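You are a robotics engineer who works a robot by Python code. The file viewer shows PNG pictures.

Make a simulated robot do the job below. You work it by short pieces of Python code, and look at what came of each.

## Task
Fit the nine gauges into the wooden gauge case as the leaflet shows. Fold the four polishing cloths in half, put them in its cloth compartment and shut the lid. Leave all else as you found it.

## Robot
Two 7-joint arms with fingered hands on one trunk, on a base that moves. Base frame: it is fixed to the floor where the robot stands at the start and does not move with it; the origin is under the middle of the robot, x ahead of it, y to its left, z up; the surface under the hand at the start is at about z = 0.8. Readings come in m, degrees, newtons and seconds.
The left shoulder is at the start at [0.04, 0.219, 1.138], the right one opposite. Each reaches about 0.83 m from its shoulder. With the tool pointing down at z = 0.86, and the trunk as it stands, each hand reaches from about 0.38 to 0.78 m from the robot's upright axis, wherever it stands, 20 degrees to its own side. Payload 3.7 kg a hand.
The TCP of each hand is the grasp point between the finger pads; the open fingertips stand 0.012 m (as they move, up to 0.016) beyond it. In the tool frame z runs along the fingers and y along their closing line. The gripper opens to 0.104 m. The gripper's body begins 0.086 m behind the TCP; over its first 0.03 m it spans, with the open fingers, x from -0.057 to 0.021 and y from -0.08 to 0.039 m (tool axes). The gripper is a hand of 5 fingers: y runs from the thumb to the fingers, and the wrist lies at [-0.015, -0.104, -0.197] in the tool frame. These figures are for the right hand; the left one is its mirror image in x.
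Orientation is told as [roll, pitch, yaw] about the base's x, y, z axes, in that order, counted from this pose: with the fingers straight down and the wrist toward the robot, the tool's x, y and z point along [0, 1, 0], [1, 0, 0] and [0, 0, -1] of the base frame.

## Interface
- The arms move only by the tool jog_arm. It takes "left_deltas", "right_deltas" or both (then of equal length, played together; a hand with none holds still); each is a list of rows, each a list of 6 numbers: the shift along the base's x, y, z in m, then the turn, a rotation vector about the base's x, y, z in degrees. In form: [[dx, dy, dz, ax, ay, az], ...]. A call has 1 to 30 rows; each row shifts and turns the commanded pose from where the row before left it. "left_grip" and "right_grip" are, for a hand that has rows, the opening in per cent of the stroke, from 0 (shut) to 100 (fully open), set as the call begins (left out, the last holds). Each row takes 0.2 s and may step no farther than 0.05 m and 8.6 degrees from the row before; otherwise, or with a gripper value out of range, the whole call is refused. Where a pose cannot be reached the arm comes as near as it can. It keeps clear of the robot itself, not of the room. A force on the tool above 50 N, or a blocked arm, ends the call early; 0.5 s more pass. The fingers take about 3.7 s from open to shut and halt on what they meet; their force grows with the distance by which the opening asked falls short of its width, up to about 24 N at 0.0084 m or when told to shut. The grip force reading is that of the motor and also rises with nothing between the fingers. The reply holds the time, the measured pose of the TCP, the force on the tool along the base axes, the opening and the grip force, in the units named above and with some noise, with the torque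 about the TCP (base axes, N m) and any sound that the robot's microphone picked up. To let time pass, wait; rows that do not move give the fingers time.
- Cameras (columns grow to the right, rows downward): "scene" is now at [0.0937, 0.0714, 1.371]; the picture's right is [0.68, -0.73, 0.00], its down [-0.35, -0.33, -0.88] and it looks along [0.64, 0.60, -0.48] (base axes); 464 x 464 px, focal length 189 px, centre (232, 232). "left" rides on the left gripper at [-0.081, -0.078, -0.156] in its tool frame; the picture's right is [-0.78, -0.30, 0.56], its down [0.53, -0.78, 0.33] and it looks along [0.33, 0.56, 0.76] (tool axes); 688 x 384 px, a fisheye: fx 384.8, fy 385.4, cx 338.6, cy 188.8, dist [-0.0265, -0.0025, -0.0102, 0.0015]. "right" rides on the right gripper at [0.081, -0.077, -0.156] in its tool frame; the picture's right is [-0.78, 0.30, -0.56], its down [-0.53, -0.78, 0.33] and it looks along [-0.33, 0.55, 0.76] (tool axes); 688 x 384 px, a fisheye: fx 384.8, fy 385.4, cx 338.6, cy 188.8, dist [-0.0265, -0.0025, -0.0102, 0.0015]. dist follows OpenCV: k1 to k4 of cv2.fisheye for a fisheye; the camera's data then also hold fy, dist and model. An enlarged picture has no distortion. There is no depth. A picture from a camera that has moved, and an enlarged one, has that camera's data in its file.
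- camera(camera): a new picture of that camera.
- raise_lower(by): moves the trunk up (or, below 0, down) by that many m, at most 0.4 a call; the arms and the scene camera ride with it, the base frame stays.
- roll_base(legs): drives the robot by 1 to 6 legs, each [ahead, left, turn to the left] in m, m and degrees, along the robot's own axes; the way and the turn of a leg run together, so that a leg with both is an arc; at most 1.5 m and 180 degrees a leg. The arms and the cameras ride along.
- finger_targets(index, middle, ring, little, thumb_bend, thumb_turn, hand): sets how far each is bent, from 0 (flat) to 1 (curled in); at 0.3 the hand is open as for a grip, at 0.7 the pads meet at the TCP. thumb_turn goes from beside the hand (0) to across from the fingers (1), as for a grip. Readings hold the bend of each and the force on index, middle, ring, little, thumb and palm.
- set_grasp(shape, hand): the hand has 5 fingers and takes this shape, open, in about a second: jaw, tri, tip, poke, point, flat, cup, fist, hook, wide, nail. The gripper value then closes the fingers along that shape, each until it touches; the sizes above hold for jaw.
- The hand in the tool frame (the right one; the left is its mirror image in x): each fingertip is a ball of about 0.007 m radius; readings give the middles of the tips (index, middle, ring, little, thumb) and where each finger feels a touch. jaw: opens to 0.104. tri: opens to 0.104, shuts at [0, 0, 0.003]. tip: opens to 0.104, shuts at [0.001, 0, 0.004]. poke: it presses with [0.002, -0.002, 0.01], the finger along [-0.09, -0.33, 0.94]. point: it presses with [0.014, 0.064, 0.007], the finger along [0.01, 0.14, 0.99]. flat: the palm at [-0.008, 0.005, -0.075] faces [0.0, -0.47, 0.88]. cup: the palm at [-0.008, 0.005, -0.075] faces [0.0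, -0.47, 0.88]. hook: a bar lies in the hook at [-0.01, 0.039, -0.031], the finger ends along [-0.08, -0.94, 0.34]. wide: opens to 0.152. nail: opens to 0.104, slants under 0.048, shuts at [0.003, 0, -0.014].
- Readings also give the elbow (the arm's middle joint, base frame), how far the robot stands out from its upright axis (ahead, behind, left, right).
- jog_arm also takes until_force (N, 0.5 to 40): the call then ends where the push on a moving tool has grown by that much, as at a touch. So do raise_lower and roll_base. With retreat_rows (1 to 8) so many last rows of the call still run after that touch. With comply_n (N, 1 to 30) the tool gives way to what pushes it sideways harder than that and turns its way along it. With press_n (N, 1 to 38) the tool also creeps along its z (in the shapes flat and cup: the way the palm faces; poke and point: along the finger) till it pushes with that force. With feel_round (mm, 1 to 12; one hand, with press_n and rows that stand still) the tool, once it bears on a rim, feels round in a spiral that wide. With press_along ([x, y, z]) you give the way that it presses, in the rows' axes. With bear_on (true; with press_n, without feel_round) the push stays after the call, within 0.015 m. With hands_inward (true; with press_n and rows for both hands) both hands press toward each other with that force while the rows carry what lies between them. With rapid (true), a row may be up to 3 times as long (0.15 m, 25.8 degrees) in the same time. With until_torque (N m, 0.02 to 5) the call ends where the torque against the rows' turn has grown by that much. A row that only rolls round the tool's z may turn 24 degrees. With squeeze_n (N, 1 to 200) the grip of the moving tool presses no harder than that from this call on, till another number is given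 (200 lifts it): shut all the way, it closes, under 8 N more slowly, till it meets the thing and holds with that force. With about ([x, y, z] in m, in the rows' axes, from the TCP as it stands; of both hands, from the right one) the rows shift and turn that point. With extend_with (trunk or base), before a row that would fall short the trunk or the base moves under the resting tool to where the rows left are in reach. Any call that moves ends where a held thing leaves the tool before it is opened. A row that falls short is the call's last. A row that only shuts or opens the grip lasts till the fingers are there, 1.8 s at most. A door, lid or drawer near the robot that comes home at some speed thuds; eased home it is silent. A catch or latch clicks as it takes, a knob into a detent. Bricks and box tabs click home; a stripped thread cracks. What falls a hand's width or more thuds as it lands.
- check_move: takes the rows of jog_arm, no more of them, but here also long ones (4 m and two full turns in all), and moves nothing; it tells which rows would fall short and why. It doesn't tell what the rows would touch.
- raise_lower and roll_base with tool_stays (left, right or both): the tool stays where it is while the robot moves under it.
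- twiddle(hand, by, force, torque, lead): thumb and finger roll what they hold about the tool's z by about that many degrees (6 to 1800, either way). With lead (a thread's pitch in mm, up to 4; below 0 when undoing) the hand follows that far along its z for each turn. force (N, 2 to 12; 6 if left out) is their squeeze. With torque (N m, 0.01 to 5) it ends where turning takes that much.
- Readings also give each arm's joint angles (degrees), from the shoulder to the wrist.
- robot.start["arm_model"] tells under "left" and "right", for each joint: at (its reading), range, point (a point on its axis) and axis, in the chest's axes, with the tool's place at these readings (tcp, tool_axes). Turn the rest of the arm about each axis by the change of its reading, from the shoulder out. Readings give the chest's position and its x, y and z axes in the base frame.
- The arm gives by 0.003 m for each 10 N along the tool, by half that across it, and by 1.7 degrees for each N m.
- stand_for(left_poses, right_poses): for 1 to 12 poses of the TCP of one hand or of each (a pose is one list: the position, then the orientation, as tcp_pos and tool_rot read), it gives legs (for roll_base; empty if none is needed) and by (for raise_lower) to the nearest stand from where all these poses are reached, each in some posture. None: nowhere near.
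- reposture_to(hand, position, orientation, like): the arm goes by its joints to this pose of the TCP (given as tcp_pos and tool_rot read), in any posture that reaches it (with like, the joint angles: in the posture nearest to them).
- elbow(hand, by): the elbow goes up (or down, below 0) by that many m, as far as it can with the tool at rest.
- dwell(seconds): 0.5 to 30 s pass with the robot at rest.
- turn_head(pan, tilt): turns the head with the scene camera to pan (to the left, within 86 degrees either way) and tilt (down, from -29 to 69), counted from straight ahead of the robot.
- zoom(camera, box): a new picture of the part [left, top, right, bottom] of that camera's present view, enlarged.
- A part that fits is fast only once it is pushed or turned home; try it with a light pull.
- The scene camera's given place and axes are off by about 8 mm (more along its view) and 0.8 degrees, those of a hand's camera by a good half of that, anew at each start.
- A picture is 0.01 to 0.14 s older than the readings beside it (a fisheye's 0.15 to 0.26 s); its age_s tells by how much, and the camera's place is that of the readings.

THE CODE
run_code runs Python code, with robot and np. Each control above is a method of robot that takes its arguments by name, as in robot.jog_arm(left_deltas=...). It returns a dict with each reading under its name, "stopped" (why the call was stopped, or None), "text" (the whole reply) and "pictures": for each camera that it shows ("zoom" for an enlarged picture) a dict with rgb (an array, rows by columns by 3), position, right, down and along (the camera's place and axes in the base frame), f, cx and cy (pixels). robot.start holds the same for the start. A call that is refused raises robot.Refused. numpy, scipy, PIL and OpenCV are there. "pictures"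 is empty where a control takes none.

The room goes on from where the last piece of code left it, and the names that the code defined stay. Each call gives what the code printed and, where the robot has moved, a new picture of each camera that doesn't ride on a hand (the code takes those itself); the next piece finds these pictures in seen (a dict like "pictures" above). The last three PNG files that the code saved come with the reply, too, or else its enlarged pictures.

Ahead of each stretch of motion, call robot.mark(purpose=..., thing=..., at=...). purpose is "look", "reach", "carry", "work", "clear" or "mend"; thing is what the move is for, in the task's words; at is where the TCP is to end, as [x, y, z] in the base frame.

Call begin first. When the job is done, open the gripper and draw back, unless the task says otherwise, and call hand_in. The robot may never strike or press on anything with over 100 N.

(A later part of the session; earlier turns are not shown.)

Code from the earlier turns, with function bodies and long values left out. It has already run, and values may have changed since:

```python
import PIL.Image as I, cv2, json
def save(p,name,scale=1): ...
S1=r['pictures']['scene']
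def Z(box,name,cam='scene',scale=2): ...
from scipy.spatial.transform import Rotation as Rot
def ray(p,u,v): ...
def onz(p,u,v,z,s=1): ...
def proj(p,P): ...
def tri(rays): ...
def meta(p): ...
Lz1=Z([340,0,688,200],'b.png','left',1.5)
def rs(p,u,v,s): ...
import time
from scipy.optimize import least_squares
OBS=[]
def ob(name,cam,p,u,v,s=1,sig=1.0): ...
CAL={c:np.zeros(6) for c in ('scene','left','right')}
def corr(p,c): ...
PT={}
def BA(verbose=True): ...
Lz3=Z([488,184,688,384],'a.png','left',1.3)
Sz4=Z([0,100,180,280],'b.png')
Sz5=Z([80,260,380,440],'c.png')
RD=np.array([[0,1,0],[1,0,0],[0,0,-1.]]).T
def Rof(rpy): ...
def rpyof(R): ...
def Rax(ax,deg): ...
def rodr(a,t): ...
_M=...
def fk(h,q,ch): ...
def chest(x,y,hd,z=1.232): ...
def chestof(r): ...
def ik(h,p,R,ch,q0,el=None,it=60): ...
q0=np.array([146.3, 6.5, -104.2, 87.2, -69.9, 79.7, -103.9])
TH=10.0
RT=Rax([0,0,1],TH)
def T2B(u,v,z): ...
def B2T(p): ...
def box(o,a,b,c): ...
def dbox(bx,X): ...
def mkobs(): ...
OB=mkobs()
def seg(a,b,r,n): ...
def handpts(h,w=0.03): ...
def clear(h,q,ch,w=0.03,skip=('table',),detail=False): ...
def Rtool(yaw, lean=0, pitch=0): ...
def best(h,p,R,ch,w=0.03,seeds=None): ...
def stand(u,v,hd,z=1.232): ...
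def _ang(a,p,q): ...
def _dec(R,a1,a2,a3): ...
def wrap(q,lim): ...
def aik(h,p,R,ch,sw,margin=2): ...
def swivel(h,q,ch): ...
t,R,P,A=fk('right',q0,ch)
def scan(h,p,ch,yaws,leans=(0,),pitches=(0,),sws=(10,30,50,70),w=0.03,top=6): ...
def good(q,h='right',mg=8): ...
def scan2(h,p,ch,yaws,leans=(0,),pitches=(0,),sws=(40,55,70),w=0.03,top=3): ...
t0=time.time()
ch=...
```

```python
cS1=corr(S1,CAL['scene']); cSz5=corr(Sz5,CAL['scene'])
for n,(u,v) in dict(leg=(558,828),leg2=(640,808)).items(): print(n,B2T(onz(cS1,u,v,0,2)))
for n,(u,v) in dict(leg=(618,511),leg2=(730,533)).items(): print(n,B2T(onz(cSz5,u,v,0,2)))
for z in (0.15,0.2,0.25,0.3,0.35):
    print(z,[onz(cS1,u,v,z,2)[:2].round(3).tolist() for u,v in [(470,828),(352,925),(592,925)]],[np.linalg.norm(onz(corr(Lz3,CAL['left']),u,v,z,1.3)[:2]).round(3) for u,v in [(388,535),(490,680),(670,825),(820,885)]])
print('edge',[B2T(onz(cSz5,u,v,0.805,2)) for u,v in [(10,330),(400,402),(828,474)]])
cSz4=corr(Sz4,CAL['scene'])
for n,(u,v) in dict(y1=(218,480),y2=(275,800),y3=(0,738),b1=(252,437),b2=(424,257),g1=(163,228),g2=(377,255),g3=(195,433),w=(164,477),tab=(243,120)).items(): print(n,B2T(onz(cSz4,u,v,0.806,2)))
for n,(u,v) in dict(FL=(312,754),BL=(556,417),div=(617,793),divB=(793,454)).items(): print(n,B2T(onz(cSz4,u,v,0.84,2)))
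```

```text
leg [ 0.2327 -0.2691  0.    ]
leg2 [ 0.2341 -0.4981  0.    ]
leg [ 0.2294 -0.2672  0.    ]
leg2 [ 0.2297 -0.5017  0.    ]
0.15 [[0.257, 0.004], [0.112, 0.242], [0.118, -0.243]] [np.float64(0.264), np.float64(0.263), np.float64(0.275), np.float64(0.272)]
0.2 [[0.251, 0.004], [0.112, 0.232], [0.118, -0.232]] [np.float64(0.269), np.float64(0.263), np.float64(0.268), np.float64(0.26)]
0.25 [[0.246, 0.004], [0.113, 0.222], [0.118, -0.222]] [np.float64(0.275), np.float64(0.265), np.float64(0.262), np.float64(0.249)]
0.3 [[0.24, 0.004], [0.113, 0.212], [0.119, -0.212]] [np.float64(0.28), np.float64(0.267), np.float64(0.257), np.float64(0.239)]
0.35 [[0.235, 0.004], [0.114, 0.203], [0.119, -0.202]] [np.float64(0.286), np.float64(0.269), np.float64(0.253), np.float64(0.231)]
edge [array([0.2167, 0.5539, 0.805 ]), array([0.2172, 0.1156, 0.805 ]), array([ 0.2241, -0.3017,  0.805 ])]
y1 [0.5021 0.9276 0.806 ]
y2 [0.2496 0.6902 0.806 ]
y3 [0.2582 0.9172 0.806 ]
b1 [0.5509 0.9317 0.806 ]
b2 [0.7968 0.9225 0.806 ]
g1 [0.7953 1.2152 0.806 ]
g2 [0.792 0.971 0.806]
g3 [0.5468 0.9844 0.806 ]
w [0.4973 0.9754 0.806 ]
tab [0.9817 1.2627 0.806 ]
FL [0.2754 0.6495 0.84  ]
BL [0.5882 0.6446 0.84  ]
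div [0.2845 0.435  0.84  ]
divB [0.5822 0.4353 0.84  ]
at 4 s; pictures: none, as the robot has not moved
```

```python
OB['table']=box(T2B(0.218,-0.31,0.765),RT[:,0]*0.78,RT[:,1]*1.6,[0,0,0.04])
def good(q,h='right',mg=6):
    l=_M[h]['lim']; return (q>l[:,0]+mg).all() and (q<l[:,1]-mg).all() and q[1]<85 and q[3]>30
out=[]
for u in (0.05,0.08):
  for v in (0.0,0.05,0.1,0.15):
    for hd in (30,40,50,60):
        ch=stand(u,v,hd); row=[]
        for n in ('greenT','redT','blueT'):
            x=scan2('right',PT[n]-[0,0,.01],ch,(-90,-75,-60,-45,45,60,75),(0,),sws=(30,45,60),top=1)
            row.append(x[0][:1]+x[0][2:3]+x[0][5:6] if x else None)
        pl=[[y for y in range(-60,91,30) if any(good(q) for q in aik('right',PT[n]+[0,0,.03],Rtool(y),ch,60))] for n in ('h20','h12','h24')]
        print((u,v,hd),row,pl)
```

```text
(0.05, 0.0, 30) [(0.035, 75, 60), (0.04, 60, 45), (0.052, 60, 45)] [[-30, 0, 30, 60, 90], [30, 60, 90], [30, 60, 90]]
(0.05, 0.0, 40) [(0.027, -90, 60), (0.052, 75, 45), (0.057, 75, 45)] [[-60, -30, 0, 30, 60, 90], [0, 30, 60, 90], [0, 30, 60, 90]]
(0.05, 0.0, 50) [(0.03, -90, 60), (0.051, -90, 60), (0.051, 75, 60)] [[-60, -30, 0, 30, 60, 90], [-30, 0, 30, 60, 90], [-30, 0, 30, 60, 90]]
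(0.05, 0.0, 60) [(0.048, -90, 30), (0.056, -90, 60), None] [[-60, -30, 0, 30, 60, 90], [-30, 0, 30, 60, 90], [-60, -30, 0, 30, 60, 90]]
(0.05, 0.05, 30) [(0.035, 75, 45), (0.034, 60, 45), (0.038, -90, 45)] [[-60, -30, 0, 30, 60, 90], [0, 30, 60, 90], [0, 30, 60, 90]]
(0.05, 0.05, 40) [(0.022, -90, 60), (0.051, -90, 45), (0.041, 60, 45)] [[-60, -30, 0, 30, 60, 90], [-30, 0, 30, 60, 90], [-30, 0, 30, 60, 90]]
(0.05, 0.05, 50) [None, (0.047, -90, 60), (0.042, -90, 60)] [[-60, -30, 0, 30, 60, 90], [-30, 0, 30, 60, 90], [-60, -30, 0, 30, 60, 90]]
(0.05, 0.05, 60) [None, None, None] [[-60, -30, 0, 30, 60, 90], [-60, -30, 0, 30, 60, 90], [-60, -30, 0, 30, 60, 90]]
(0.05, 0.1, 30) [(0.021, 75, 45), (0.034, -90, 45), (0.035, -90, 45)] [[-60, -30, 0, 30, 60, 90], [0, 30, 60, 90], [-30, 0, 30, 60, 90]]
(0.05, 0.1, 40) [(0.018, 75, 60), (0.049, -90, 45), (0.031, -90, 60)] [[-60, -30, 0, 30, 60, 90], [-60, -30, 0, 30, 60, 90], [-60, -30, 0, 30, 60, 90]]
(0.05, 0.1, 50) [(0.022, -75, 30), (0.042, -90, 60), (0.013, 60, 60)] [[-60, -30, 0, 30, 60, 90], [-60, -30, 0, 30, 60, 90], [-60, -30, 0, 30, 60, 90]]
(0.05, 0.1, 60) [None, (0.057, -75, 30), None] [[-60, -30, 0], [-60, -30, 0, 30, 60, 90], [-60, -30, 0, 30, 60, 90]]
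(0.05, 0.15, 30) [(0.007, -90, 60), (0.032, -90, 45), (0.029, -90, 45)] [[-60, -30, 0, 30, 60, 90], [-60, -30, 0, 30, 60, 90], [-60, -30, 0, 30, 60, 90]]
(0.05, 0.15, 40) [(0.013, 75, 30), (0.031, -90, 60), (0.04, -90, 45)] [[-60, -30, 0, 30, 60, 90], [-60, -30, 0, 30, 60, 90], [-60, -30, 0, 30, 60, 90]]
(0.05, 0.15, 50) [(0.034, -90, 30), (0.036, -90, 60), None] [[-60, -30, 0, 30], [-60, -30, 0, 30, 60, 90], [-60, -30, 0, 30, 60, 90]]
(0.05, 0.15, 60) [None, None, None] [[-60, -30], [-60, -30, 0, 30, 60, 90], [-60, -30, 0, 30, 60]]
(0.08, 0.0, 30) [(0.035, 75, 60), (0.058, 75, 45), (0.069, 75, 45)] [[-30, 0, 30, 60, 90], [30, 60, 90], [30, 60, 90]]
(0.08, 0.0, 40) [(0.036, -90, 60), (0.057, -90, 60), (0.068, 75, 60)] [[-60, -30, 0, 30, 60, 90], [0, 30, 60, 90], [0, 30, 60, 90]]
(0.08, 0.0, 50) [None, (0.066, -90, 60), (0.06, -90, 60)] [[-60, -30, 0, 30, 60, 90], [-30, 0, 30, 60, 90], [-30, 0, 30, 60, 90]]
(0.08, 0.0, 60) [None, None, None] [[-60, -30, 0, 30, 60, 90], [-30, 0, 30, 60, 90], [-60, -30, 0, 30, 60, 90]]
(0.08, 0.05, 30) [(0.035, 75, 60), (0.053, -90, 45), (0.05, 75, 45)] [[-60, -30, 0, 30, 60, 90], [30, 60, 90], [30, 60, 90]]
(0.08, 0.05, 40) [(0.03, -90, 60), (0.054, -90, 60), (0.056, 75, 45)] [[-60, -30, 0, 30, 60, 90], [-30, 0, 30, 60, 90], [-30, 0, 30, 60, 90]]
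(0.08, 0.05, 50) [(0.012, -60, 30), (0.06, -90, 60), (0.036, -45, 30)] [[-60, -30, 0, 30, 60, 90], [-60, -30, 0, 30, 60, 90], [-60, -30, 0, 30, 60, 90]]
(0.08, 0.05, 60) [None, (0.053, -60, 30), None] [[-60, -30, 0, 30, 60], [-60, -30, 0, 30, 60, 90], [-60, -30, 0, 30, 60, 90]]
(0.08, 0.1, 30) [(0.029, 75, 60), (0.052, -90, 45), (0.035, -90, 60)] [[-60, -30, 0, 30, 60, 90], [0, 30, 60, 90], [0, 30, 60, 90]]
(0.08, 0.1, 40) [(0.023, -90, 60), (0.049, -90, 60), (0.042, -90, 60)] [[-60, -30, 0, 30, 60, 90], [-60, -30, 0, 30, 60, 90], [-60, -30, 0, 30, 60, 90]]
(0.08, 0.1, 50) [None, (0.053, -90, 60), (0.025, 75, 60)] [[-60, -30, 0, 30, 60, 90], [-60, -30, 0, 30, 60, 90], [-60, -30, 0, 30, 60, 90]]
(0.08, 0.1, 60) [None, (0.08, -90, 30), None] [[-60, -30, 0], [-60, -30, 0, 30, 60, 90], [-60, -30, 0, 30, 60, 90]]
(0.08, 0.15, 30) [(0.018, 75, 45), (0.048, -90, 45), (0.03, -90, 60)] [[-60, -30, 0, 30, 60, 90], [-60, -30, 0, 30, 60, 90], [-60, -30, 0, 30, 60, 90]]
(0.08, 0.15, 40) [(0.01, 75, 60), (0.043, -90, 60), (0.035, -90, 60)] [[-60, -30, 0, 30, 60, 90], [-60, -30, 0, 30, 60, 90], [-60, -30, 0, 30, 60, 90]]
(0.08, 0.15, 50) [None, None, None] [[-60, -30, 0], [-60, -30, 0, 30, 60, 90], [-60, -30, 0, 30, 60, 90]]
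(0.08, 0.15, 60) [None, None, None] [[-60, -30], [-60, -30, 0, 30, 60, 90], [-60, -30, 0, 30, 60, 90]]
at 4 s; pictures: none, as the robot has not moved
```

```python
def show(h,p,R,ch,sws=(20,35,50,65,80,95),w=0.03):
    for sw in sws:
        qs=aik(h,p,R,ch,sw)
        if qs: c=clear(h,qs[0],ch,w); print('   sw',sw,round(c[0],3),c[1],[q.round(0).astype(int).tolist() for q in qs[:2]])
for st in [(0.065,0.0,42)]:
  ch=stand(*st)
  for n,y,l in [('greenT',-90,0),('greenT',-100,0),('greenT',75,0),('redT',-90,0),('blueT',-90,0)]:
    print(st,n,y,l); show('right',PT[n]-[0,0,.01],Rtool(y,l),ch)
  for n,y in [('h20',0),('h20',-30),('h20',75),('h12',0),('h12',75)]:
    print(st,n,y); show('right',PT[n]+[0,0,.03],Rtool(y),ch,(50,80))
```

```text
(0.065, 0.0, 42) greenT -90 0
   sw 65 0.028 leaf/arm [[81, 74, -115, 85, -111, 88, -30], [81, 74, -115, 85, 69, -88, 150]]
   sw 80 0.008 leaf/arm [[45, 74, -69, 85, -122, 97, -35], [45, 74, -69, 85, 58, -97, 145]]
   sw 95 -0.02 leaf/arm [[21, 68, -35, 85, -134, 106, -41], [21, 68, -35, 85, 46, -106, 139]]
(0.065, 0.0, 42) greenT -100 0
   sw 50 0.049 leaf/arm [[100, 66, -144, 79, -94, 80, -24], [100, 66, -144, 79, 86, -80, 156]]
   sw 65 0.035 leaf/arm [[80, 72, -113, 79, -105, 90, -25], [80, 72, -113, 79, 75, -90, 155]]
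   sw 80 0.014 leaf/arm [[50, 72, -73, 79, -116, 100, -29], [50, 72, -73, 79, 64, -100, 151]]
   sw 95 -0.015 leaf/arm [[28, 67, -40, 79, -129, 108, -34], [28, 67, -40, 79, 51, -108, 146]]
(0.065, 0.0, 42) greenT 75 0
   sw 20 0.035 leaf/hand [[-49, 109, -21, 74, 27, 41, 55], [-49, 109, -21, 74, -153, -41, -125]]
   sw 35 0.035 leaf/hand [[-36, 101, -21, 74, 4, 39, 69]]
   sw 50 0.035 leaf/hand [[9, 93, -53, 74, -19, 40, 83], [9, 93, -53, 74, 161, -40, -97]]
   sw 65 0.035 leaf/hand [[-57, 83, 25, 74, -40, 45, 95], [-57, 83, 25, 74, 140, -44, -85]]
   sw 80 0.035 leaf/hand [[-39, 75, 20, 74, -57, 51, 104], [-39, 75, 20, 74, 123, -51, -76]]
   sw 95 0.035 leaf/hand [[-30, 67, 23, 74, -71, 60, 109], [-30, 67, 23, 74, 109, -60, -71]]
(0.065, 0.0, 42) redT -90 0
   sw 50 0.06 leaf/arm [[91, 52, -135, 64, -92, 81, -35], [91, 52, -135, 64, 88, -81, 145]]
   sw 65 0.046 leaf/arm [[80, 57, -113, 64, -104, 89, -36], [80, 57, -113, 64, 76, -89, 144]]
   sw 80 0.026 leaf/arm [[66, 58, -88, 64, -117, 96, -39], [66, 58, -88, 64, 63, -96, 141]]
   sw 95 -0.002 leaf/arm [[53, 56, -64, 64, -130, 103, -43], [53, 56, -64, 64, 50, -103, 137]]
(0.065, 0.0, 42) blueT -90 0
   sw 50 0.06 leaf/arm [[95, 64, -139, 70, -98, 77, -37], [95, 64, -139, 70, 82, -77, 143]]
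   sw 65 0.044 leaf/arm [[78, 68, -111, 70, -109, 86, -39], [78, 68, -111, 70, 71, -86, 141]]
   sw 80 0.021 leaf/arm [[55, 69, -77, 70, -121, 94, -43], [55, 69, -77, 70, 59, -94, 137]]
   sw 95 -0.008 leaf/arm [[36, 65, -47, 70, -134, 101, -49], [36, 65, -47, 70, 46, -101, 131]]
(0.065, 0.0, 42) h20 0
   sw 50 0.032 lid/hand [[97, 7, -136, 90, -115, 69, -43], [97, 7, -136, 90, 65, -69, 137]]
   sw 80 0.032 lid/hand [[80, 18, -109, 90, -133, 87, -55], [80, 18, -109, 90, 47, -87, 125]]
(0.065, 0.0, 42) h20 -30
   sw 50 0.034 lid/hand [[94, 0, -134, 75, -95, 80, -32], [94, 0, -134, 75, 85, -80, 148]]
   sw 80 0.034 lid/hand [[79, 9, -108, 75, -119, 98, -37], [79, 9, -108, 75, 61, -98, 143]]
(0.065, 0.0, 42) h20 75
   sw 50 0.021 leaf/hand [[99, 27, -139, 97, -143, 22, -98], [99, 27, -139, 97, 37, -22, 82]]
   sw 80 0.021 leaf/hand [[78, 38, -106, 97, -132, 38, -133], [78, 38, -106, 97, 48, -38, 47]]
(0.065, 0.0, 42) h12 0
   sw 50 0.032 lid/hand [[88, -12, -134, 49, -101, 67, -66], [88, -12, -134, 49, 79, -67, 114]]
   sw 80 0.032 lid/hand [[77, -6, -108, 49, -126, 79, -71], [77, -6, -108, 49, 54, -79, 109]]
(0.065, 0.0, 42) h12 75
   sw 50 0.021 lid/hand [[92, 8, -134, 67, -100, 19, -135], [92, 8, -134, 67, 80, -19, 45]]
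   sw 80 0.021 lid/hand [[78, 15, -106, 67, -115, 35, -146], [78, 15, -106, 67, 65, -35, 34]]
at 4 s; pictures: none, as the robot has not moved
```

```python
from scipy.interpolate import PchipInterpolator, CubicSpline
from scipy.spatial.transform import Slerp, RotationSpline
ST={}
def upd(r,show=None):
    for k,v in r.items():
        if k not in('pictures','text'): ST[k]=v
    if show:
        for h in show:
            h={'r':'right','l':'left'}[h]
            print(h,'T',B2T(ST[h+'_tcp_pos']),'rot',ST[h+'_tool_rot'],'F',ST[h+'_wrist_force'],'w',ST[h+'_width'],'gf',ST[h+'_grasp_force'],'ff',ST[h+'_finger forces'],'q',ST[h+'_joint angles'],'sw',round(swivel(h,ST[h+'_joint angles'],chestof(ST))))
    extra=[l for l in r['text'].split('\n') if not any(l.startswith(k) for k in ('time_s','left_','right_','trunk travel','robot x','stands out','chest','head pan'))]
    if r.get('stopped') or extra: print('>>',r.get('stopped'),extra)
    return r
def pose(h): return np.array(ST[h+'_tcp_pos']),Rof(ST[h+'_tool_rot'])
def path(p0,R0,wps,step=0.045,ang=8.0,n=None,ease=True):
    Ps=np.array([p0]+[w[0] for w in wps]);Rs=[R0]
    for w in wps: Rs.append(w[1] if w[1] is not None else Rs[-1])
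    Rs=Rot.from_matrix(np.array(Rs))
    d=[max(np.linalg.norm(Ps[i+1]-Ps[i])/step,np.degrees((Rs[i+1]*Rs[i].inv()).magnitude())/ang,1e-3) for i in range(len(Ps)-1)]
    s=np.r_[0,np.cumsum(d)]
    fp=PchipInterpolator(s,np.array([B2T(p) for p in Ps]));fr=Slerp(s,Rs)
    ss=np.linspace(0,s[-1],600);X=fp(ss)@RT.T;Q=fr(ss)
    c=np.r_[0,np.cumsum(np.maximum(np.linalg.norm(np.diff(X,axis=0),axis=1)/step,np.degrees((Q[1:]*Q[:-1].inv()).magnitude())/ang)+1e-9)]
    N=n or max(1,int(np.ceil(c[-1]+(1.0 if ease and c[-1]>1 else 0))))
    wv=np.ones(N)
    if ease and N>2: wv[0]=0.55;wv[-1]=0.45
    tt=np.interp(np.cumsum(wv)/wv.sum()*c[-1],c,ss)
    return [(RT@fp(t),fr(min(t,s[-1])).as_matrix()) for t in tt]
def rows(p0,R0,ps):
    o=[]
    for p,R in ps:
        o.append([float(x) for x in np.r_[p-p0,np.degrees(Rot.from_matrix(R@R0.T).as_rotvec())]]);p0,R0=p,R
    return o
def sim(h,ps,q=None,ch=None,w=0.03,verbose=False):
    q=np.array(ST[h+'_joint angles'] if q is None else q);ch=ch or chestof(ST);worst=(9,'',0);emax=0
    for i,(p,R) in enumerate(ps):
        q,e=ik(h,p,R,ch,q,it=15);c=clear(h,q,ch,w);emax=max(e,emax)
        if c[0]<worst[0]: worst=(round(c[0],3),c[1],i)
        if verbose: print(i,B2T(p),q.round(0),round(swivel(h,q,ch)),round(c[0],3),c[1],round(e,4))
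    print('sim worst',worst,'err',round(emax,4),'end q',q.round(0),'sw',round(swivel(h,q,ch)),'rows',len(ps)); return q
def plan(h,wps,w=0.03,verbose=False,**k):
    p0,R0=pose(h);ps=path(p0,R0,wps,**k);sim(h,ps,w=w,verbose=verbose);rw=rows(p0,R0,ps)
    print(robot.check_move(**{h+'_deltas':rw[:30]})['text'].split('\n')[0]);return rw
def go(h,wps,grip=None,step=0.045,ang=8.0,n=None,ease=True,show=True,**k):
    p0,R0=pose(h);rw=rows(p0,R0,path(p0,R0,wps,step,ang,n,ease))
    while rw:
        a={h+'_deltas':rw[:30]};rw=rw[30:]
        if grip is not None: a[h+'_grip']=float(grip)
        r=upd(robot.jog_arm(**a,**k),h[0] if show and not rw else None)
        if r.get('stopped'): break
    return r
def mark(purpose,thing,at): robot.mark(purpose=purpose,thing=thing,at=[float(x) for x in at])
def drive(u,v,hd,**k):
    x,y,h0=ST['robot x, y, heading'];b=T2B(u,v,0);th=TH+hd-h0;t=np.radians(th)
    d=Rax([0,0,1],-h0-th/2)@np.array([b[0]-x,b[1]-y,0])/(np.sinc(t/2/np.pi))
    r=upd(robot.roll_base(legs=[[float(d[0]),float(d[1]),float(th)]],**k));x,y,h0=ST['robot x, y, heading'];print('base',B2T([x,y,0])[:2],h0-TH,'t',ST['time_s']);return r
mark('reach','green plug gauge 20',PT['greenT'])
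upd(robot.set_grasp(shape='tri',hand='right'),'r'); print(ST['right_fingertips'])
wps=[(T2B(0.62,-0.14,1.2),Rtool(-45))]
rw=plan('right',wps)
```

```text
right T [ 0.4253 -0.0153  1.3115] rot [-0.3, 0.1, 0.3] F [0.2, 0.1, 0.2] w 0.102 gf 0.1 ff [0.1, 0.0, 0.1, 0.1, 0.0, 0.1] q [146.3, 6.5, -104.1, 87.1, -69.8, 79.7, -104.0] sw 44
[[0.0084, 0.0579, 0.0027], [-0.0086, 0.0595, 0.0035], [-0.0232, -0.0092, -0.0527], [-0.0373, -0.0089, -0.0564], [0.0, -0.0592, 0.0021]]
sim worst (np.float64(0.127), 'leaf/hand', 6) err 0.0001 end q [ 122.   -6. -125.   46.  -78.   81. -100.] sw 44 rows 7
every row is in reach
at 5 s; pictures: scene
```

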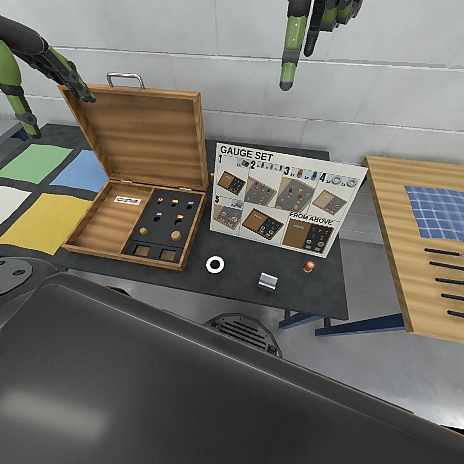

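```python
def pic(cam,name=None,scale=1.5):
    p=robot.camera(camera=cam)['pictures'][cam]
    if name: save(p,name,scale)
    return p
go('right',wps,grip=45)
R3=pic('right','a.png')
print(ST['right_fingertips'],ST['right_elbow'],ST['chest position'])
```

```text
right T [ 0.6188 -0.1389  1.2002] rot [-0.1, 0.2, -35.0] F [0.2, 0.4, -0.1] w 0.0469 gf 0.1 ff [0.0, 0.1, 0.0, 0.0, 0.0, 0.0] q [118.2, -3.5, -113.6, 47.0, -89.1, 86.2, -99.2] sw 56
>> None ["right joints allow a turn about the tool's z of: [20.0, -70.0]"]
[[0.0086, 0.0305, 0.0036], [-0.0096, 0.0297, 0.003], [-0.0252, -0.0075, -0.0554], [-0.0359, -0.0075, -0.0622], [0.0007, -0.0314, 0.0035]] [0.322, -0.182, 1.3739] [0.0015, 0.003, 1.2313]
at 7 s; pictures: scene, a.png
```

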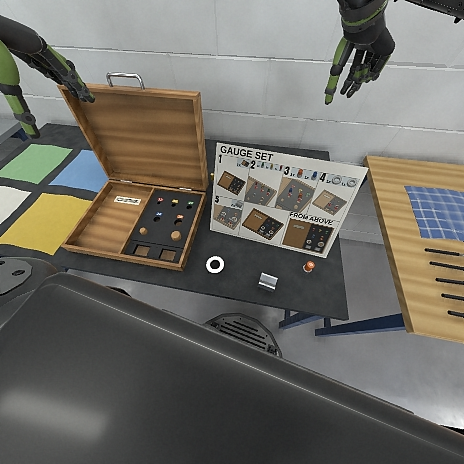

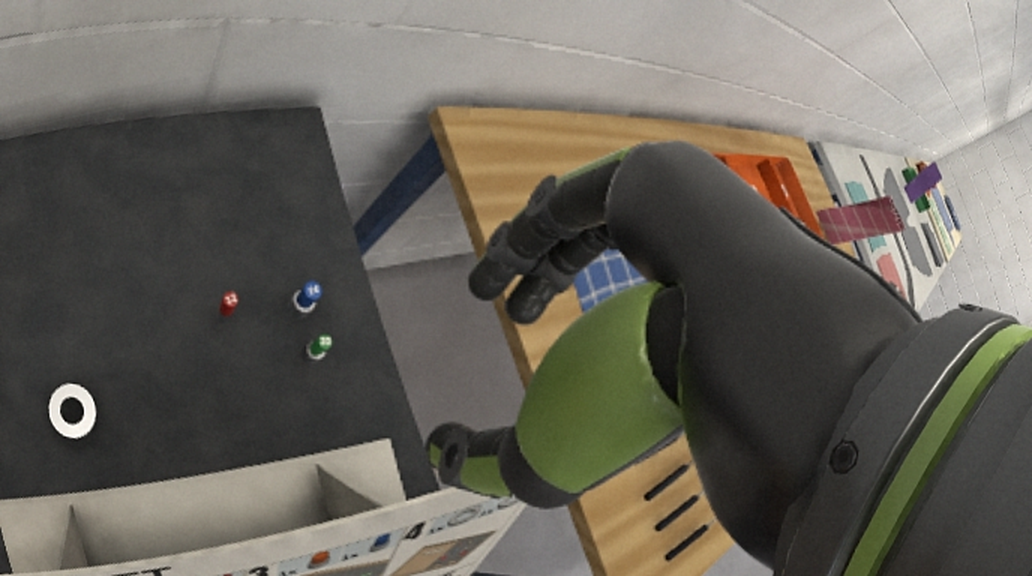

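```python
Rz3=Z([0,60,320,380],'a.png','right',1.5)
Rz3b=Z([135,165,240,270],'b.png','right',1.5)
```

```text
at 7 s; pictures: a.png, b.png
```

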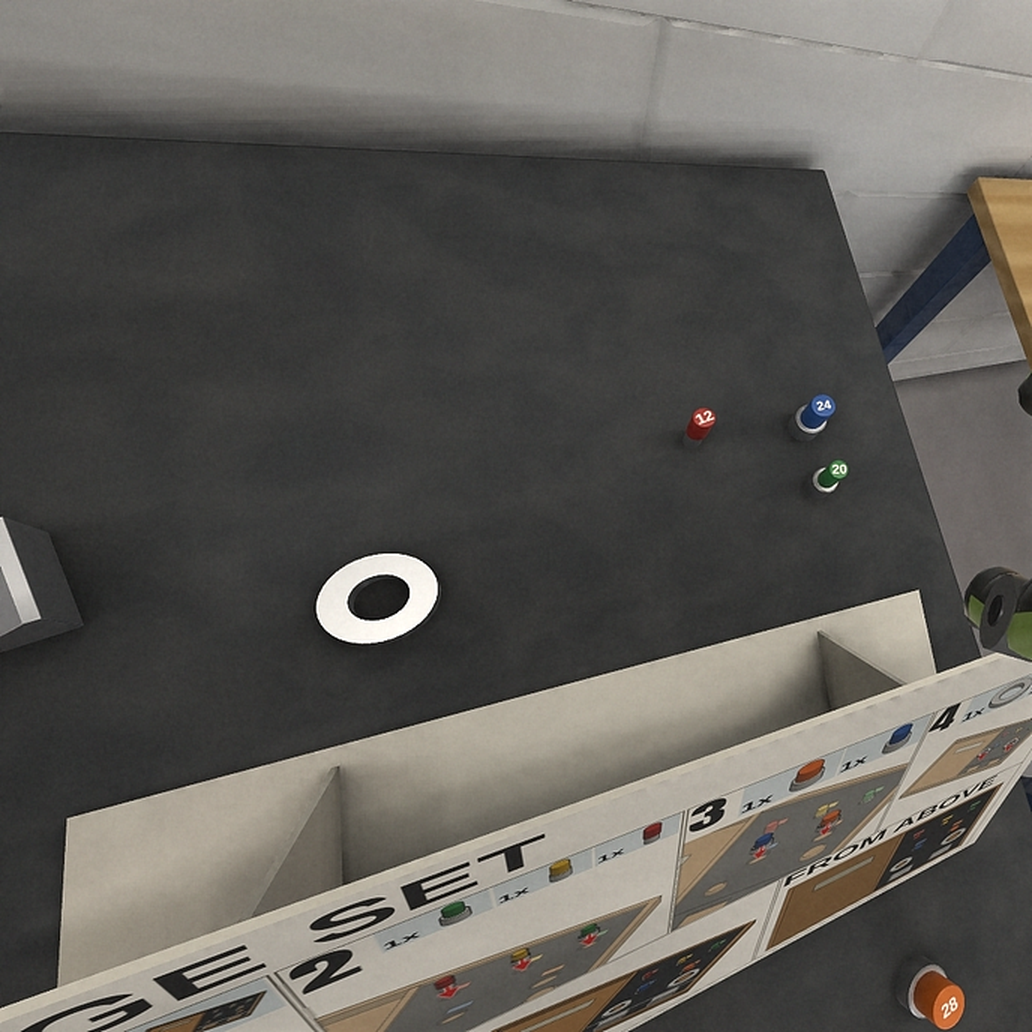

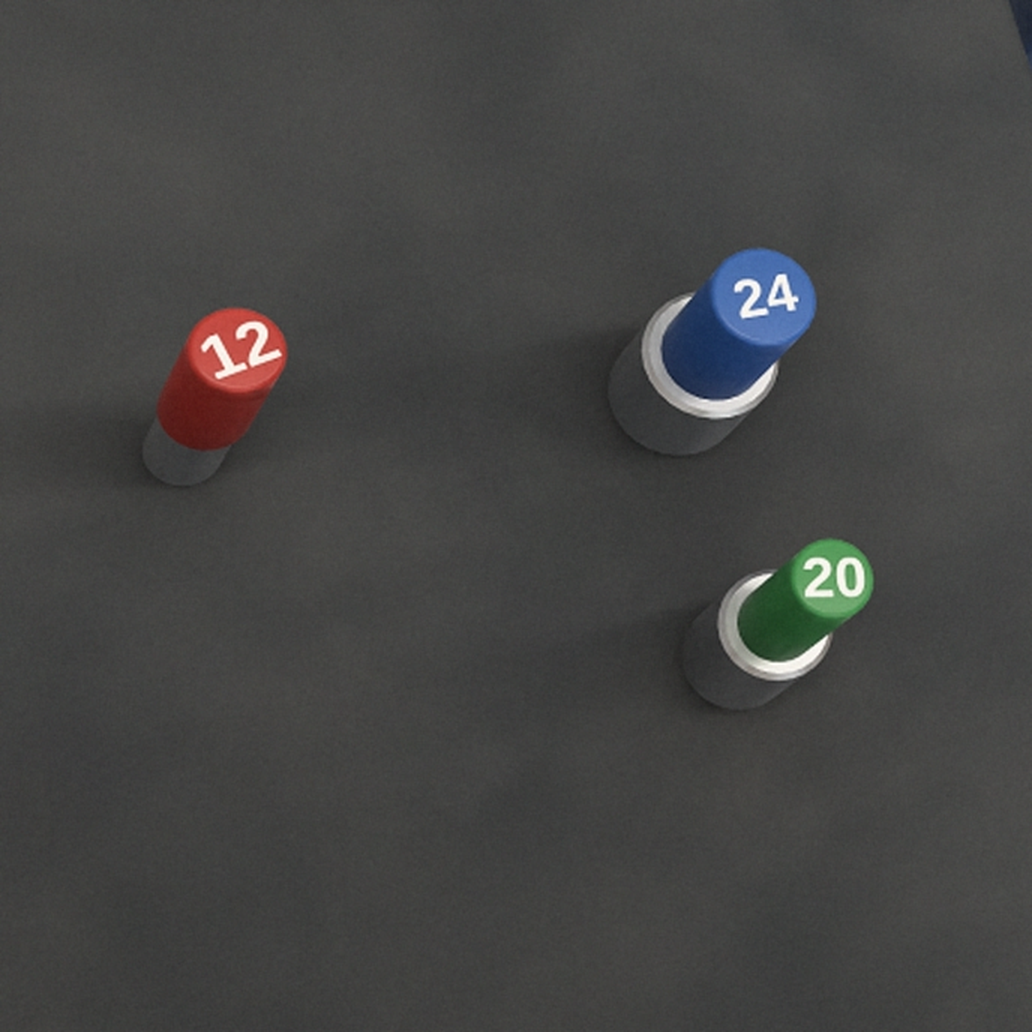

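```python
for n,u,v in [('redT',238,350),('blueT',765,297),('greenT',832,579)]: ob(n,'right',Rz3b,u,v,1.5,4)
for n,u,v in [('tabFR',823,170),('oraT',949,1007)]: ob(n,'right',Rz3,u,v,1.5,1.5)
ob('foot','right',Rz3,67,817,1.5,2); ob('foot','left',Lz1,261,599,1.5)
BA(False)
for n in ('redT','blueT','greenT','oraT','yelT','foot','tabFR','h20','ring1'): print(n,B2T(PT[n]))
c=corr(Rz3,CAL['right'])
PT['ring2']=onz(c,378,597,0.819,1.5); print('ring2',B2T(PT['ring2']), np.linalg.norm(onz(c,316,606,0.819,1.5)-onz(c,439,589,0.819,1.5)), np.linalg.norm(onz(c,348,602,0.819,1.5)-onz(c,409,593,0.819,1.5)))
print('footR',B2T(onz(c,918,591,0.807,1.5)),'gusset',B2T(onz(c,338,767,0.807,1.5)),B2T(onz(c,820,632,0.807,1.5)))
print('leaf top',[B2T(onz(c,u,v,1.068,1.5)) for u,v in [(0,1005),(500,835),(995,655)]])
c=corr(Rz3b,CAL['right'])
for n,a,b in [('red',(189,352),(287,348)),('blue',(714,299),(816,297)),('green',(792,580),(873,578))]: print(n,np.linalg.norm(onz(c,*a,0.857,1.5)-onz(c,*b,0.857,1.5)))
```

```text
scene [-0.0001 -0.0079  0.0076] [ 0.216  -0.8891  0.1187]
left [-0.0021 -0.0005  0.0149] [-0.6599  0.3187 -0.2211]
right [ 0.0035  0.0069 -0.0043] [ 0.2188  0.3135 -0.0838]
redT [ 0.7599 -0.1367  0.8521]
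blueT [ 0.7534 -0.2201  0.8509]
greenT [ 0.7016 -0.2156  0.854 ]
oraT [ 0.349  -0.1808  0.8586]
yelT [0.6818 0.2103 0.8582]
foot [0.6387 0.1503 0.8046]
tabFR [ 1.0043 -0.3093  0.7917]
h20 [0.5208 0.2675 0.8278]
ring1 [0.3121 0.1164 0.8188]
ring2 [0.7    0.0389 0.819 ] 0.0487967129668716 0.024195272865403048
footR [ 0.5954 -0.2667  0.807 ] gusset [0.6198 0.0663 0.807 ] [ 0.5935 -0.1838  0.807 ]
leaf top [array([0.5934, 0.0784, 1.068 ]), array([ 0.5827, -0.0063,  1.068 ]), array([ 0.5657, -0.1783,  1.068 ])]
red 0.0136913140426674
blue 0.017378306788047602
green 0.013655317952875164
at 7 s; pictures: none, as the robot has not moved
```

```python
OB=mkobs(); OB['table']=box(T2B(0.218,-0.31,0.76),RT[:,0]*0.78,RT[:,1]*1.6,[0,0,0.04])
mark('reach','green plug gauge 20',PT['greenT'])
r=drive(0.05,0.01,42,tool_stays='right'); upd(r,'r'); print(ST['chest position'],ST['right_elbow'])
wps=[(T2B(0.715,-0.215,1.10),Rtool(-92))]
rw=plan('right',wps,verbose=True)
```

```text
>> None ['cut short: leg 1']
base [0.0449 0.0064] 32.4 t 13.9
right T [ 0.6161 -0.1559  1.2007] rot [0.1, -0.1, -36.3] F [0.3, 0.5, -0.6] w 0.0469 gf 0.1 ff [0.1, 0.1, 0.1, 0.0, 0.0, 0.2] q [151.9, 65.6, -133.2, 109.7, -99.9, 110.6, -73.7] sw 82
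>> None ['cut short: leg 1']
[0.04, 0.0136, 1.2321] [0.466, -0.278, 1.3539]
0 [ 0.6252 -0.1613  1.1915] [ 150.   65. -134.  108. -100.  110.  -70.] 80 0.122 leaf/hand 0.0
1 [ 0.6416 -0.1711  1.1747] [ 146.   63. -136.  103. -100.  110.  -66.] 78 0.116 leaf/hand 0.0
2 [ 0.6581 -0.181   1.1579] [ 142.   62. -137.   98. -100.  109.  -61.] 75 0.115 leaf/hand 0.0
3 [ 0.6746 -0.1908  1.1411] [ 138.   60. -137.   92.  -99.  108.  -57.] 72 0.113 leaf/hand 0.0
4 [ 0.6911 -0.2007  1.1243] [ 134.   58. -138.   84.  -97.  107.  -54.] 69 0.111 leaf/hand 0.0
5 [ 0.7076 -0.2106  1.1076] [ 129.   55. -138.   76.  -94.  106.  -51.] 66 0.113 leaf/hand 0.0
6 [ 0.715 -0.215  1.1  ] [ 126.   54. -138.   72.  -93.  105.  -50.] 65 0.116 leaf/hand 0.0
sim worst (np.float64(0.111), 'leaf/hand', 4) err 0.0 end q [ 126.   54. -138.   72.  -93.  105.  -50.] sw 65 rows 7
every row is in reach
at 14 s; pictures: scene
```

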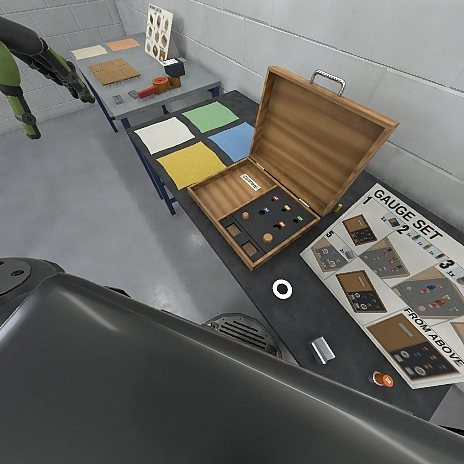

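```python
print(r['text'][:200], r['text'][-400:])
for st in [(0.045,0.006,32.4),(0.06,0.01,42)]:
  ch=stand(*st)
  for n,y,l in [('greenT',-95,0),('greenT',-105,0),('redT',-90,0)]:
    print(st,n,y,l); show('right',PT[n]-[0,0,.01],Rtool(y,l),ch,(35,45,55,65))
```

```text
time_s: 13.9
left_tcp_pos: [-0.0025, 0.5301, 1.2464]
left_tool_rot: [0.3, -0.2, 42.2]
left_wrist_force: [0.3, 0.2, -0.2]
left_torque: [0.0, 0.03, 0.0]
left_width: 0.1036
left_grasp_force: 0.1
left_sha int angles: [151.9, 65.6, -133.2, 109.7, -99.9, 110.6, -73.7]
right_elbow: [0.466, -0.278, 1.3539]
trunk travel left (down, up): [-0.47, 0.001]
robot x, y, heading: [0.0431, 0.0141, 42.4]
stands out: [0.43, 0.29, 0.59, 0.58]
chest position: [0.04, 0.0136, 1.2321]
chest axes: [[0.7408, 0.6717, -0.0004], [-0.6717, 0.7408, -0.0001], [0.0002, 0.0004, 1.0]]
head pan, tilt: [19.9, 59.8]
cut short: leg 1
(0.045, 0.006, 32.4) greenT -95 0
   sw 45 0.032 leaf/arm [[93, 48, -141, 65, -89, 77, -34], [93, 48, -141, 65, 91, -77, 146]]
   sw 55 0.025 leaf/arm [[88, 52, -128, 65, -97, 82, -35], [88, 52, -128, 65, 83, -82, 145]]
   sw 65 0.017 leaf/arm [[80, 54, -114, 65, -106, 88, -36], [80, 54, -114, 65, 74, -88, 144]]
(0.045, 0.006, 32.4) greenT -105 0
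   sw 45 0.036 leaf/arm [[90, 46, -139, 58, -83, 81, -32], [90, 46, -139, 58, 97, -81, 148]]
   sw 55 0.03 leaf/arm [[85, 49, -126, 58, -92, 86, -32], [85, 49, -126, 58, 88, -86, 148]]
   sw 65 0.02 leaf/arm [[79, 52, -112, 58, -100, 91, -32], [79, 52, -112, 58, 80, -91, 148]]
(0.045, 0.006, 32.4) redT -90 0
   sw 35 0.026 leaf/arm [[84, 29, -144, 35, -74, 77, -51], [84, 29, -144, 35, 106, -77, 129]]
   sw 45 0.023 leaf/arm [[82, 31, -134, 35, -84, 80, -50], [82, 31, -134, 35, 96, -80, 130]]
   sw 55 0.018 leaf/arm [[79, 33, -123, 35, -93, 83, -50], [79, 33, -123, 35, 87, -83, 130]]
   sw 65 0.012 leaf/arm [[76, 34, -111, 35, -103, 86, -51], [76, 34, -111, 35, 77, -86, 129]]
(0.06, 0.01, 42) greenT -95 0
   sw 55 0.038 leaf/arm [[94, 70, -134, 79, -101, 82, -29], [94, 70, -134, 79, 79, -82, 151]]
   sw 65 0.028 leaf/arm [[77, 73, -111, 79, -109, 88, -30], [77, 73, -111, 79, 71, -88, 150]]
(0.06, 0.01, 42) greenT -105 0
   sw 55 0.045 leaf/arm [[90, 68, -131, 73, -95, 84, -25], [90, 68, -131, 73, 85, -84, 155]]
   sw 65 0.034 leaf/arm [[76, 71, -110, 73, -103, 90, -26], [76, 71, -110, 73, 77, -90, 154]]
(0.06, 0.01, 42) redT -90 0
   sw 45 0.056 leaf/arm [[91, 51, -139, 59, -88, 77, -38], [91, 51, -139, 59, 92, -77, 142]]
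   sw 55 0.049 leaf/arm [[85, 54, -126, 59, -97, 82, -38], [85, 54, -126, 59, 83, -82, 142]]
   sw 65 0.039 leaf/arm [[78, 56, -111, 59, -105, 87, -39], [78, 56, -111, 59, 75, -87, 141]]
at 14 s; pictures: none, as the robot has not moved
```

```python
wps=[(T2B(0.715,-0.215,1.06),Rtool(-95))]
rw=plan('right',wps)
go('right',wps,grip=35)
R4=pic('right','a.png')
print(ST['right_elbow'],clear('right',ST['right_joint angles'],chestof(ST),detail=True))
```

```text
sim worst (np.float64(0.094), 'leaf/hand', 4) err 0.0 end q [ 121.   54. -138.   71.  -92.  102.  -45.] sw 62 rows 8
every row is in reach
right T [ 0.7152 -0.2155  1.0593] rot [0.1, -0.2, -85.0] F [0.3, 0.7, -0.1] w 0.036 gf 0.0 ff [0.0, 0.0, 0.0, 0.1, 0.0, 0.0] q [118.5, 55.6, -133.1, 71.5, -95.1, 104.3, -45.7] sw 66
>> None ["right joints allow a turn about the tool's z of: [50.0, -120.0]"]
[0.516, -0.193, 1.3119] {'leaf/hand': np.float64(0.10570065515197803), 'leaf/arm': np.float64(0.17416188439085029), 'lid/hand': np.float64(0.3066356498313073), 'lid/arm': np.float64(0.2992456526104149), 'handle/hand': np.float64(0.46368561523566937), 'handle/arm': np.float64(0.45622251291293786), 'table/arm': np.float64(0.3777831095210637), 'wall/hand': np.float64(0.1742058089201966), 'wall/arm': np.float64(0.25490237193200244)}
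at 16 s; pictures: scene, a.png
```

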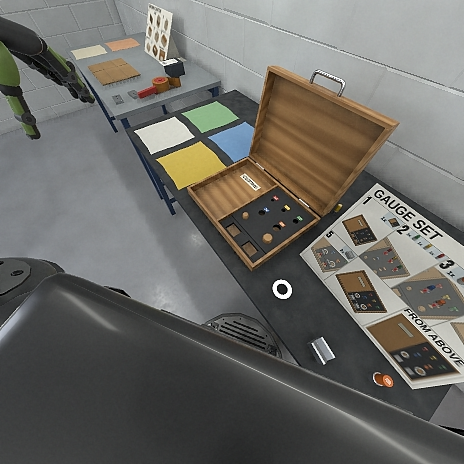

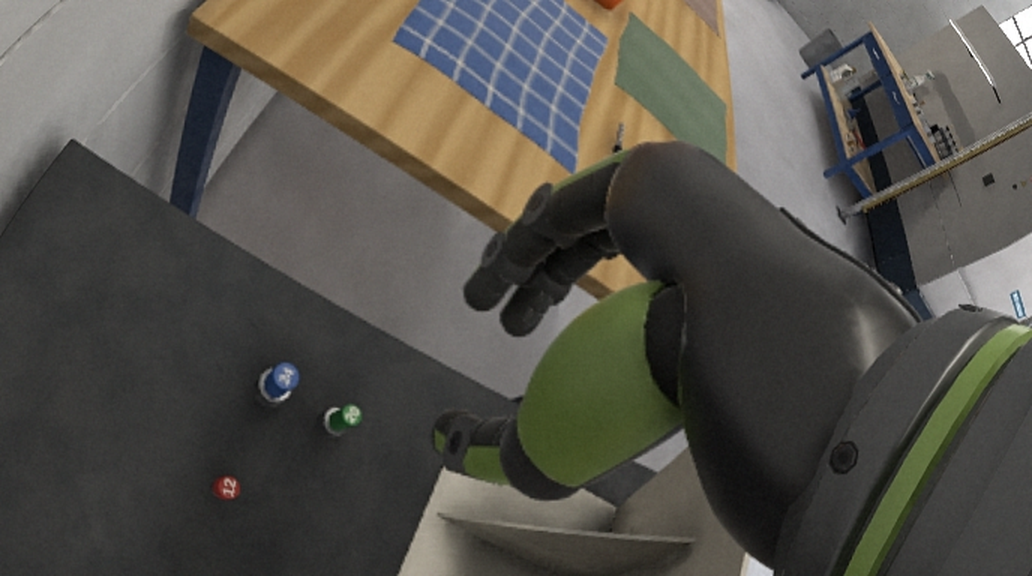

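```python
from PIL import ImageDraw
def tips(h): p,R=pose(h); return np.array(ST[h+'_fingertips'])@R.T+p
def circ(c,n,r,N=48):
    n=np.array(n,float);n/=np.linalg.norm(n);a=np.cross(n,[0.3,0.5,0.81]);a/=np.linalg.norm(a);b=np.cross(n,a)
    return [np.array(c)+r*(np.cos(t)*a+np.sin(t)*b) for t in np.linspace(0,2*np.pi,N)]
def overlay(p,cam,curves,name,s=1.5,gain=1.0):
    im=I.fromarray(np.clip(p['rgb']*float(gain),0,255).astype(np.uint8)).resize((int(p['rgb'].shape[1]*s),int(p['rgb'].shape[0]*s)),I.LANCZOS);d=ImageDraw.Draw(im)
    for cv in curves:
        col,pts=cv[:2]; c=corr(p,CAL[cam] if len(cv)<3 else cv[2])
        uv=[tuple((proj(c,P)+.5)*s-.5) for P in pts]
        if len(uv)==1: u,v=uv[0];d.line([u-6,v,u+6,v],fill=col);d.line([u,v-6,u,v+6],fill=col)
        else: d.line(uv,fill=col)
    im.save(name)
Rz4=Z([260,150,420,310],'a.png','right',1.5)
cv=[]
for t in tips('right')[[0,1,4]]:
    cv+=[('red',circ(t,t-Rz4['position'],0.007),np.zeros(6)),('cyan',circ(t,t-Rz4['position'],0.007))]
overlay(Rz4,'right',cv,'a.png',gain=1.6)
Rz4b=Z([130,225,255,350],'b.png','right',1.5)
print(ST['right_fingertips'])
```

```text
[[0.0093, 0.0255, 0.0035], [-0.0085, 0.0244, 0.0036], [-0.0252, -0.0075, -0.0554], [-0.0368, -0.008, -0.0605], [0.0001, -0.0262, 0.0025]]
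at 16 s; pictures: a.png, b.png
```

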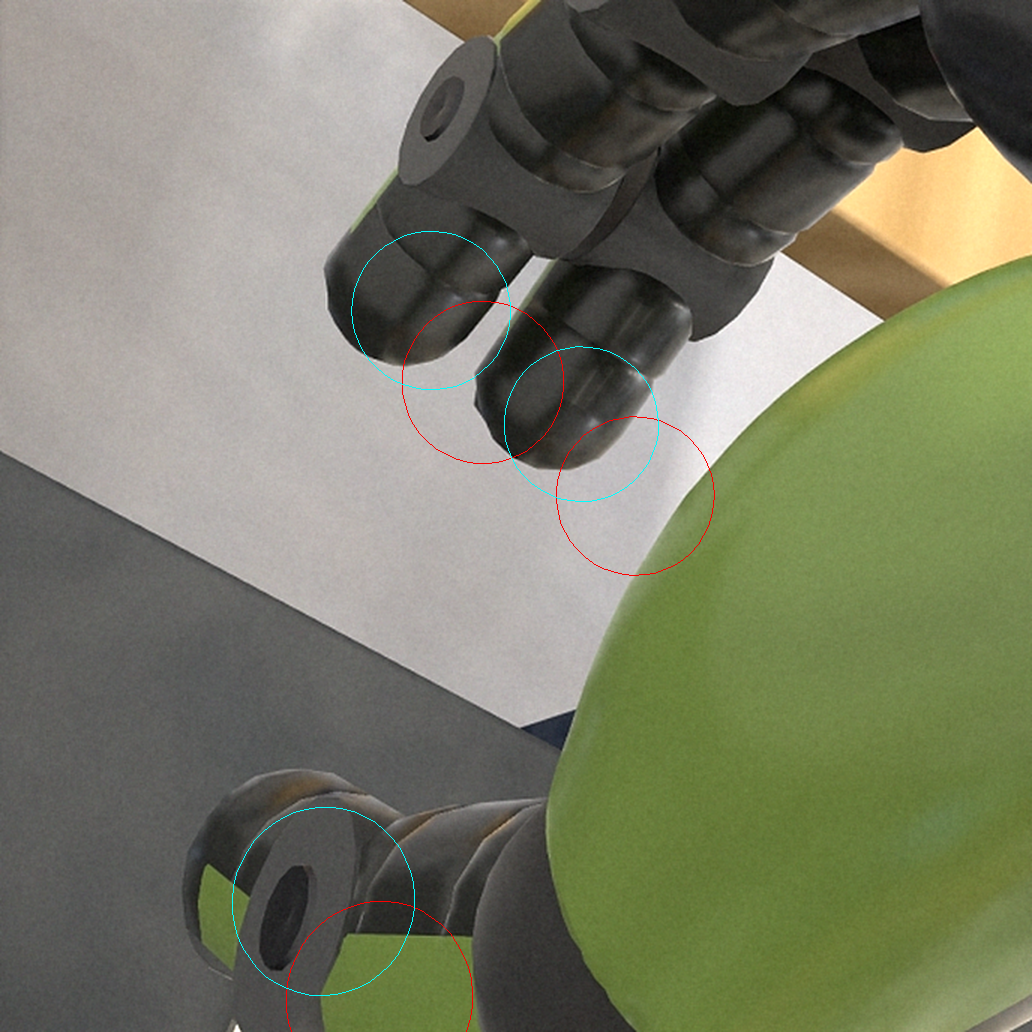

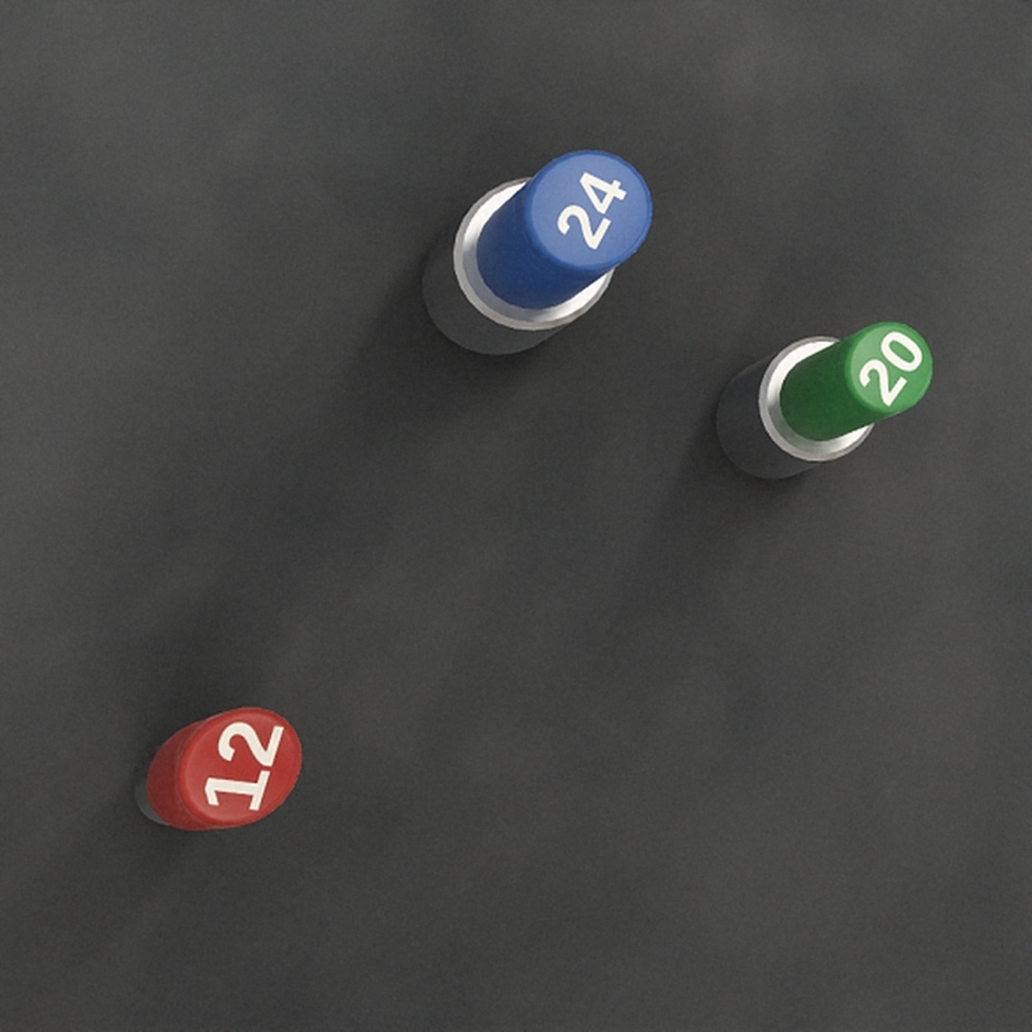

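```python
OBS2=[]; FIX=[]
for o in OBS: OBS2.append(o+(0,))
STAND=[1]
def ob(name,cam,p,u,v,s=1,sig=1.0): OBS2.append((name,cam,meta(p),(u+.5)/s-.5,(v+.5)/s-.5,sig,STAND[0]))
def fix(P,cam,p,u,v,s=1,sig=1.0): FIX.append((np.array(P),cam,meta(p),(u+.5)/s-.5,(v+.5)/s-.5,sig))
SO={}
def BA(show=()):
    cnt={}
    for o in OBS2: cnt.setdefault(o[0],set()).add(tuple(np.round(o[2]['position'],2)))
    names=sorted(n for n in cnt if len(cnt[n])>1); O=[o for o in OBS2 if o[0] in names]
    cams=list(CAL); keys=sorted({(o[1],)+tuple(np.round(o[2]['position'],2)) for o in O}); stands=sorted({o[6] for o in O if o[6]})
    nk=18+3*len(names); ns=nk+6*len(keys)
    x0=np.concatenate([CAL[c] for c in cams]+[PT[n] if n in PT else tri([ray(o[2],o[3],o[4]) for o in O if o[0]==n])[0] for n in names]+[np.zeros(6*len(keys)+3*len(stands))])
    idx=[(cams.index(o[1]),names.index(o[0]),keys.index((o[1],)+tuple(np.round(o[2]['position'],2))),stands.index(o[6]) if o[6] else -1) for o in O]
    def f(x):
        res=[];cache={}
        for (n,c,p,u,v,s,st),(i,j,k,m) in zip(O,idx):
            if id(p) not in cache:
                cc=x[6*i:6*i+6]+x[nk+6*k:nk+6*k+6]; cache[id(p)]=corr(p,cc)
            P=x[18+3*j:21+3*j]
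            if m>=0:
                d=x[ns+3*m:ns+3*m+3]; P=P+np.array([d[0]-d[2]*P[1],d[1]+d[2]*P[0],0])
            res+=list((proj(cache[id(p)],P)-[u,v])/s)
        for P,c,p,u,v,s in FIX: i=cams.index(c); res+=list((proj(corr(p,x[6*i:6*i+6]),P)-[u,v])/s)
        for i,c in enumerate(cams):
            k=1 if c=='scene' else 0.7
            res+=list(x[6*i:6*i+3]/(0.007*k))+list(x[6*i+3:6*i+6]/np.radians(0.6*k))
        for k,key in enumerate(keys):
            a=0.3 if key[0]=='scene' else 1
            res+=list(x[nk+6*k:nk+6*k+3]/(0.002*a))+list(x[nk+6*k+3:nk+6*k+6]/np.radians(0.2*a))
        for m in range(len(stands)): res+=list(x[ns+3*m:ns+3*m+3]/[0.005,0.005,0.01])
        return np.array(res)
    x=least_squares(f,x0,x_scale=0.01,max_nfev=15).x; r=f(x)
    for i,c in enumerate(cams): CAL[c]=x[6*i:6*i+6]; print(c,x[6*i:6*i+3],np.degrees(x[6*i+3:6*i+6]))
    for m,s in enumerate(stands): SO[s]=x[ns+3*m:ns+3*m+3]; print('stand',s,SO[s])
    for j,n in enumerate(names):
        PT[n]=x[18+3*j:21+3*j]
        if n in show: print(n,B2T(PT[n]),[round(float(np.hypot(*r[2*k:2*k+2])),1) for k,o in enumerate(O) if o[0]==n])
    print('fix',r[2*len(O):2*len(O)+2*len(FIX)].round(1))
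OBS2=[o for o in OBS2 if o[0] not in('leafLR','caseFR')]
T=tips('right')
fix(T[0],'right',Rz4,403,287,1.5,4); fix(T[1],'right',Rz4,556,390,1.5,4); fix(T[4],'right',Rz4,280,866,1.5,10)
for n,u,v in [('redT',239,766),('blueT',590,210),('greenT',890,368)]: ob(n,'right',Rz4b,u,v,1.5,3)
ob('tabFR','right',R4,73,139,1.5,1)
ob('footR','right',Rz3,918,591,1.5,1); OBS2[-1]=OBS2[-1][:6]+(0,)
t0=time.time();BA(('redT','blueT','greenT','oraT','yelT','tabFR','h20','leafLL','leafUR','foot','ring1'));print(time.time()-t0)
```

```text
scene [-0.     -0.0067  0.0065] [ 0.3967 -0.6668  0.2501]
left [ 0.     -0.0006  0.0104] [-0.2046  0.2279 -0.0363]
right [ 0.0053  0.0092 -0.005 ] [0.1721 0.5001 0.0232]
stand 1 [ 0.0035  0.0001 -0.0231]
blueT [ 0.7491 -0.2219  0.8573] [0.4, 0.1, 0.2]
foot [0.6373 0.1452 0.8089] [0.5, 0.5]
greenT [ 0.6985 -0.2182  0.8582] [0.3, 0.2, 0.1]
h20 [0.5198 0.2634 0.8319] [0.6, 0.6, 0.5, 0.5]
leafLL [0.4444 0.1641 0.8127] [0.7, 1.5, 0.4, 0.9, 0.6, 0.2, 1.1]
leafUR [ 0.5527 -0.2655  1.0698] [0.3, 0.6]
oraT [ 0.3475 -0.1823  0.8615] [0.5, 0.4, 1.1, 0.4]
redT [ 0.7562 -0.1399  0.8568] [0.4, 0.1, 0.0, 0.2]
ring1 [0.3112 0.1141 0.8225] [0.8, 0.1, 0.6, 0.8, 1.3]
tabFR [ 0.9955 -0.3116  0.8014] [1.3, 0.5, 0.2, 0.2, 0.4, 1.2]
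yelT [0.6794 0.2058 0.863 ] [0.2, 0.2, 0.5, 0.3]
fix [ 0.1 -0.8 -0.4  1.   0.9  0. ]
2.3396100997924805
at 16 s; pictures: none, as the robot has not moved
```

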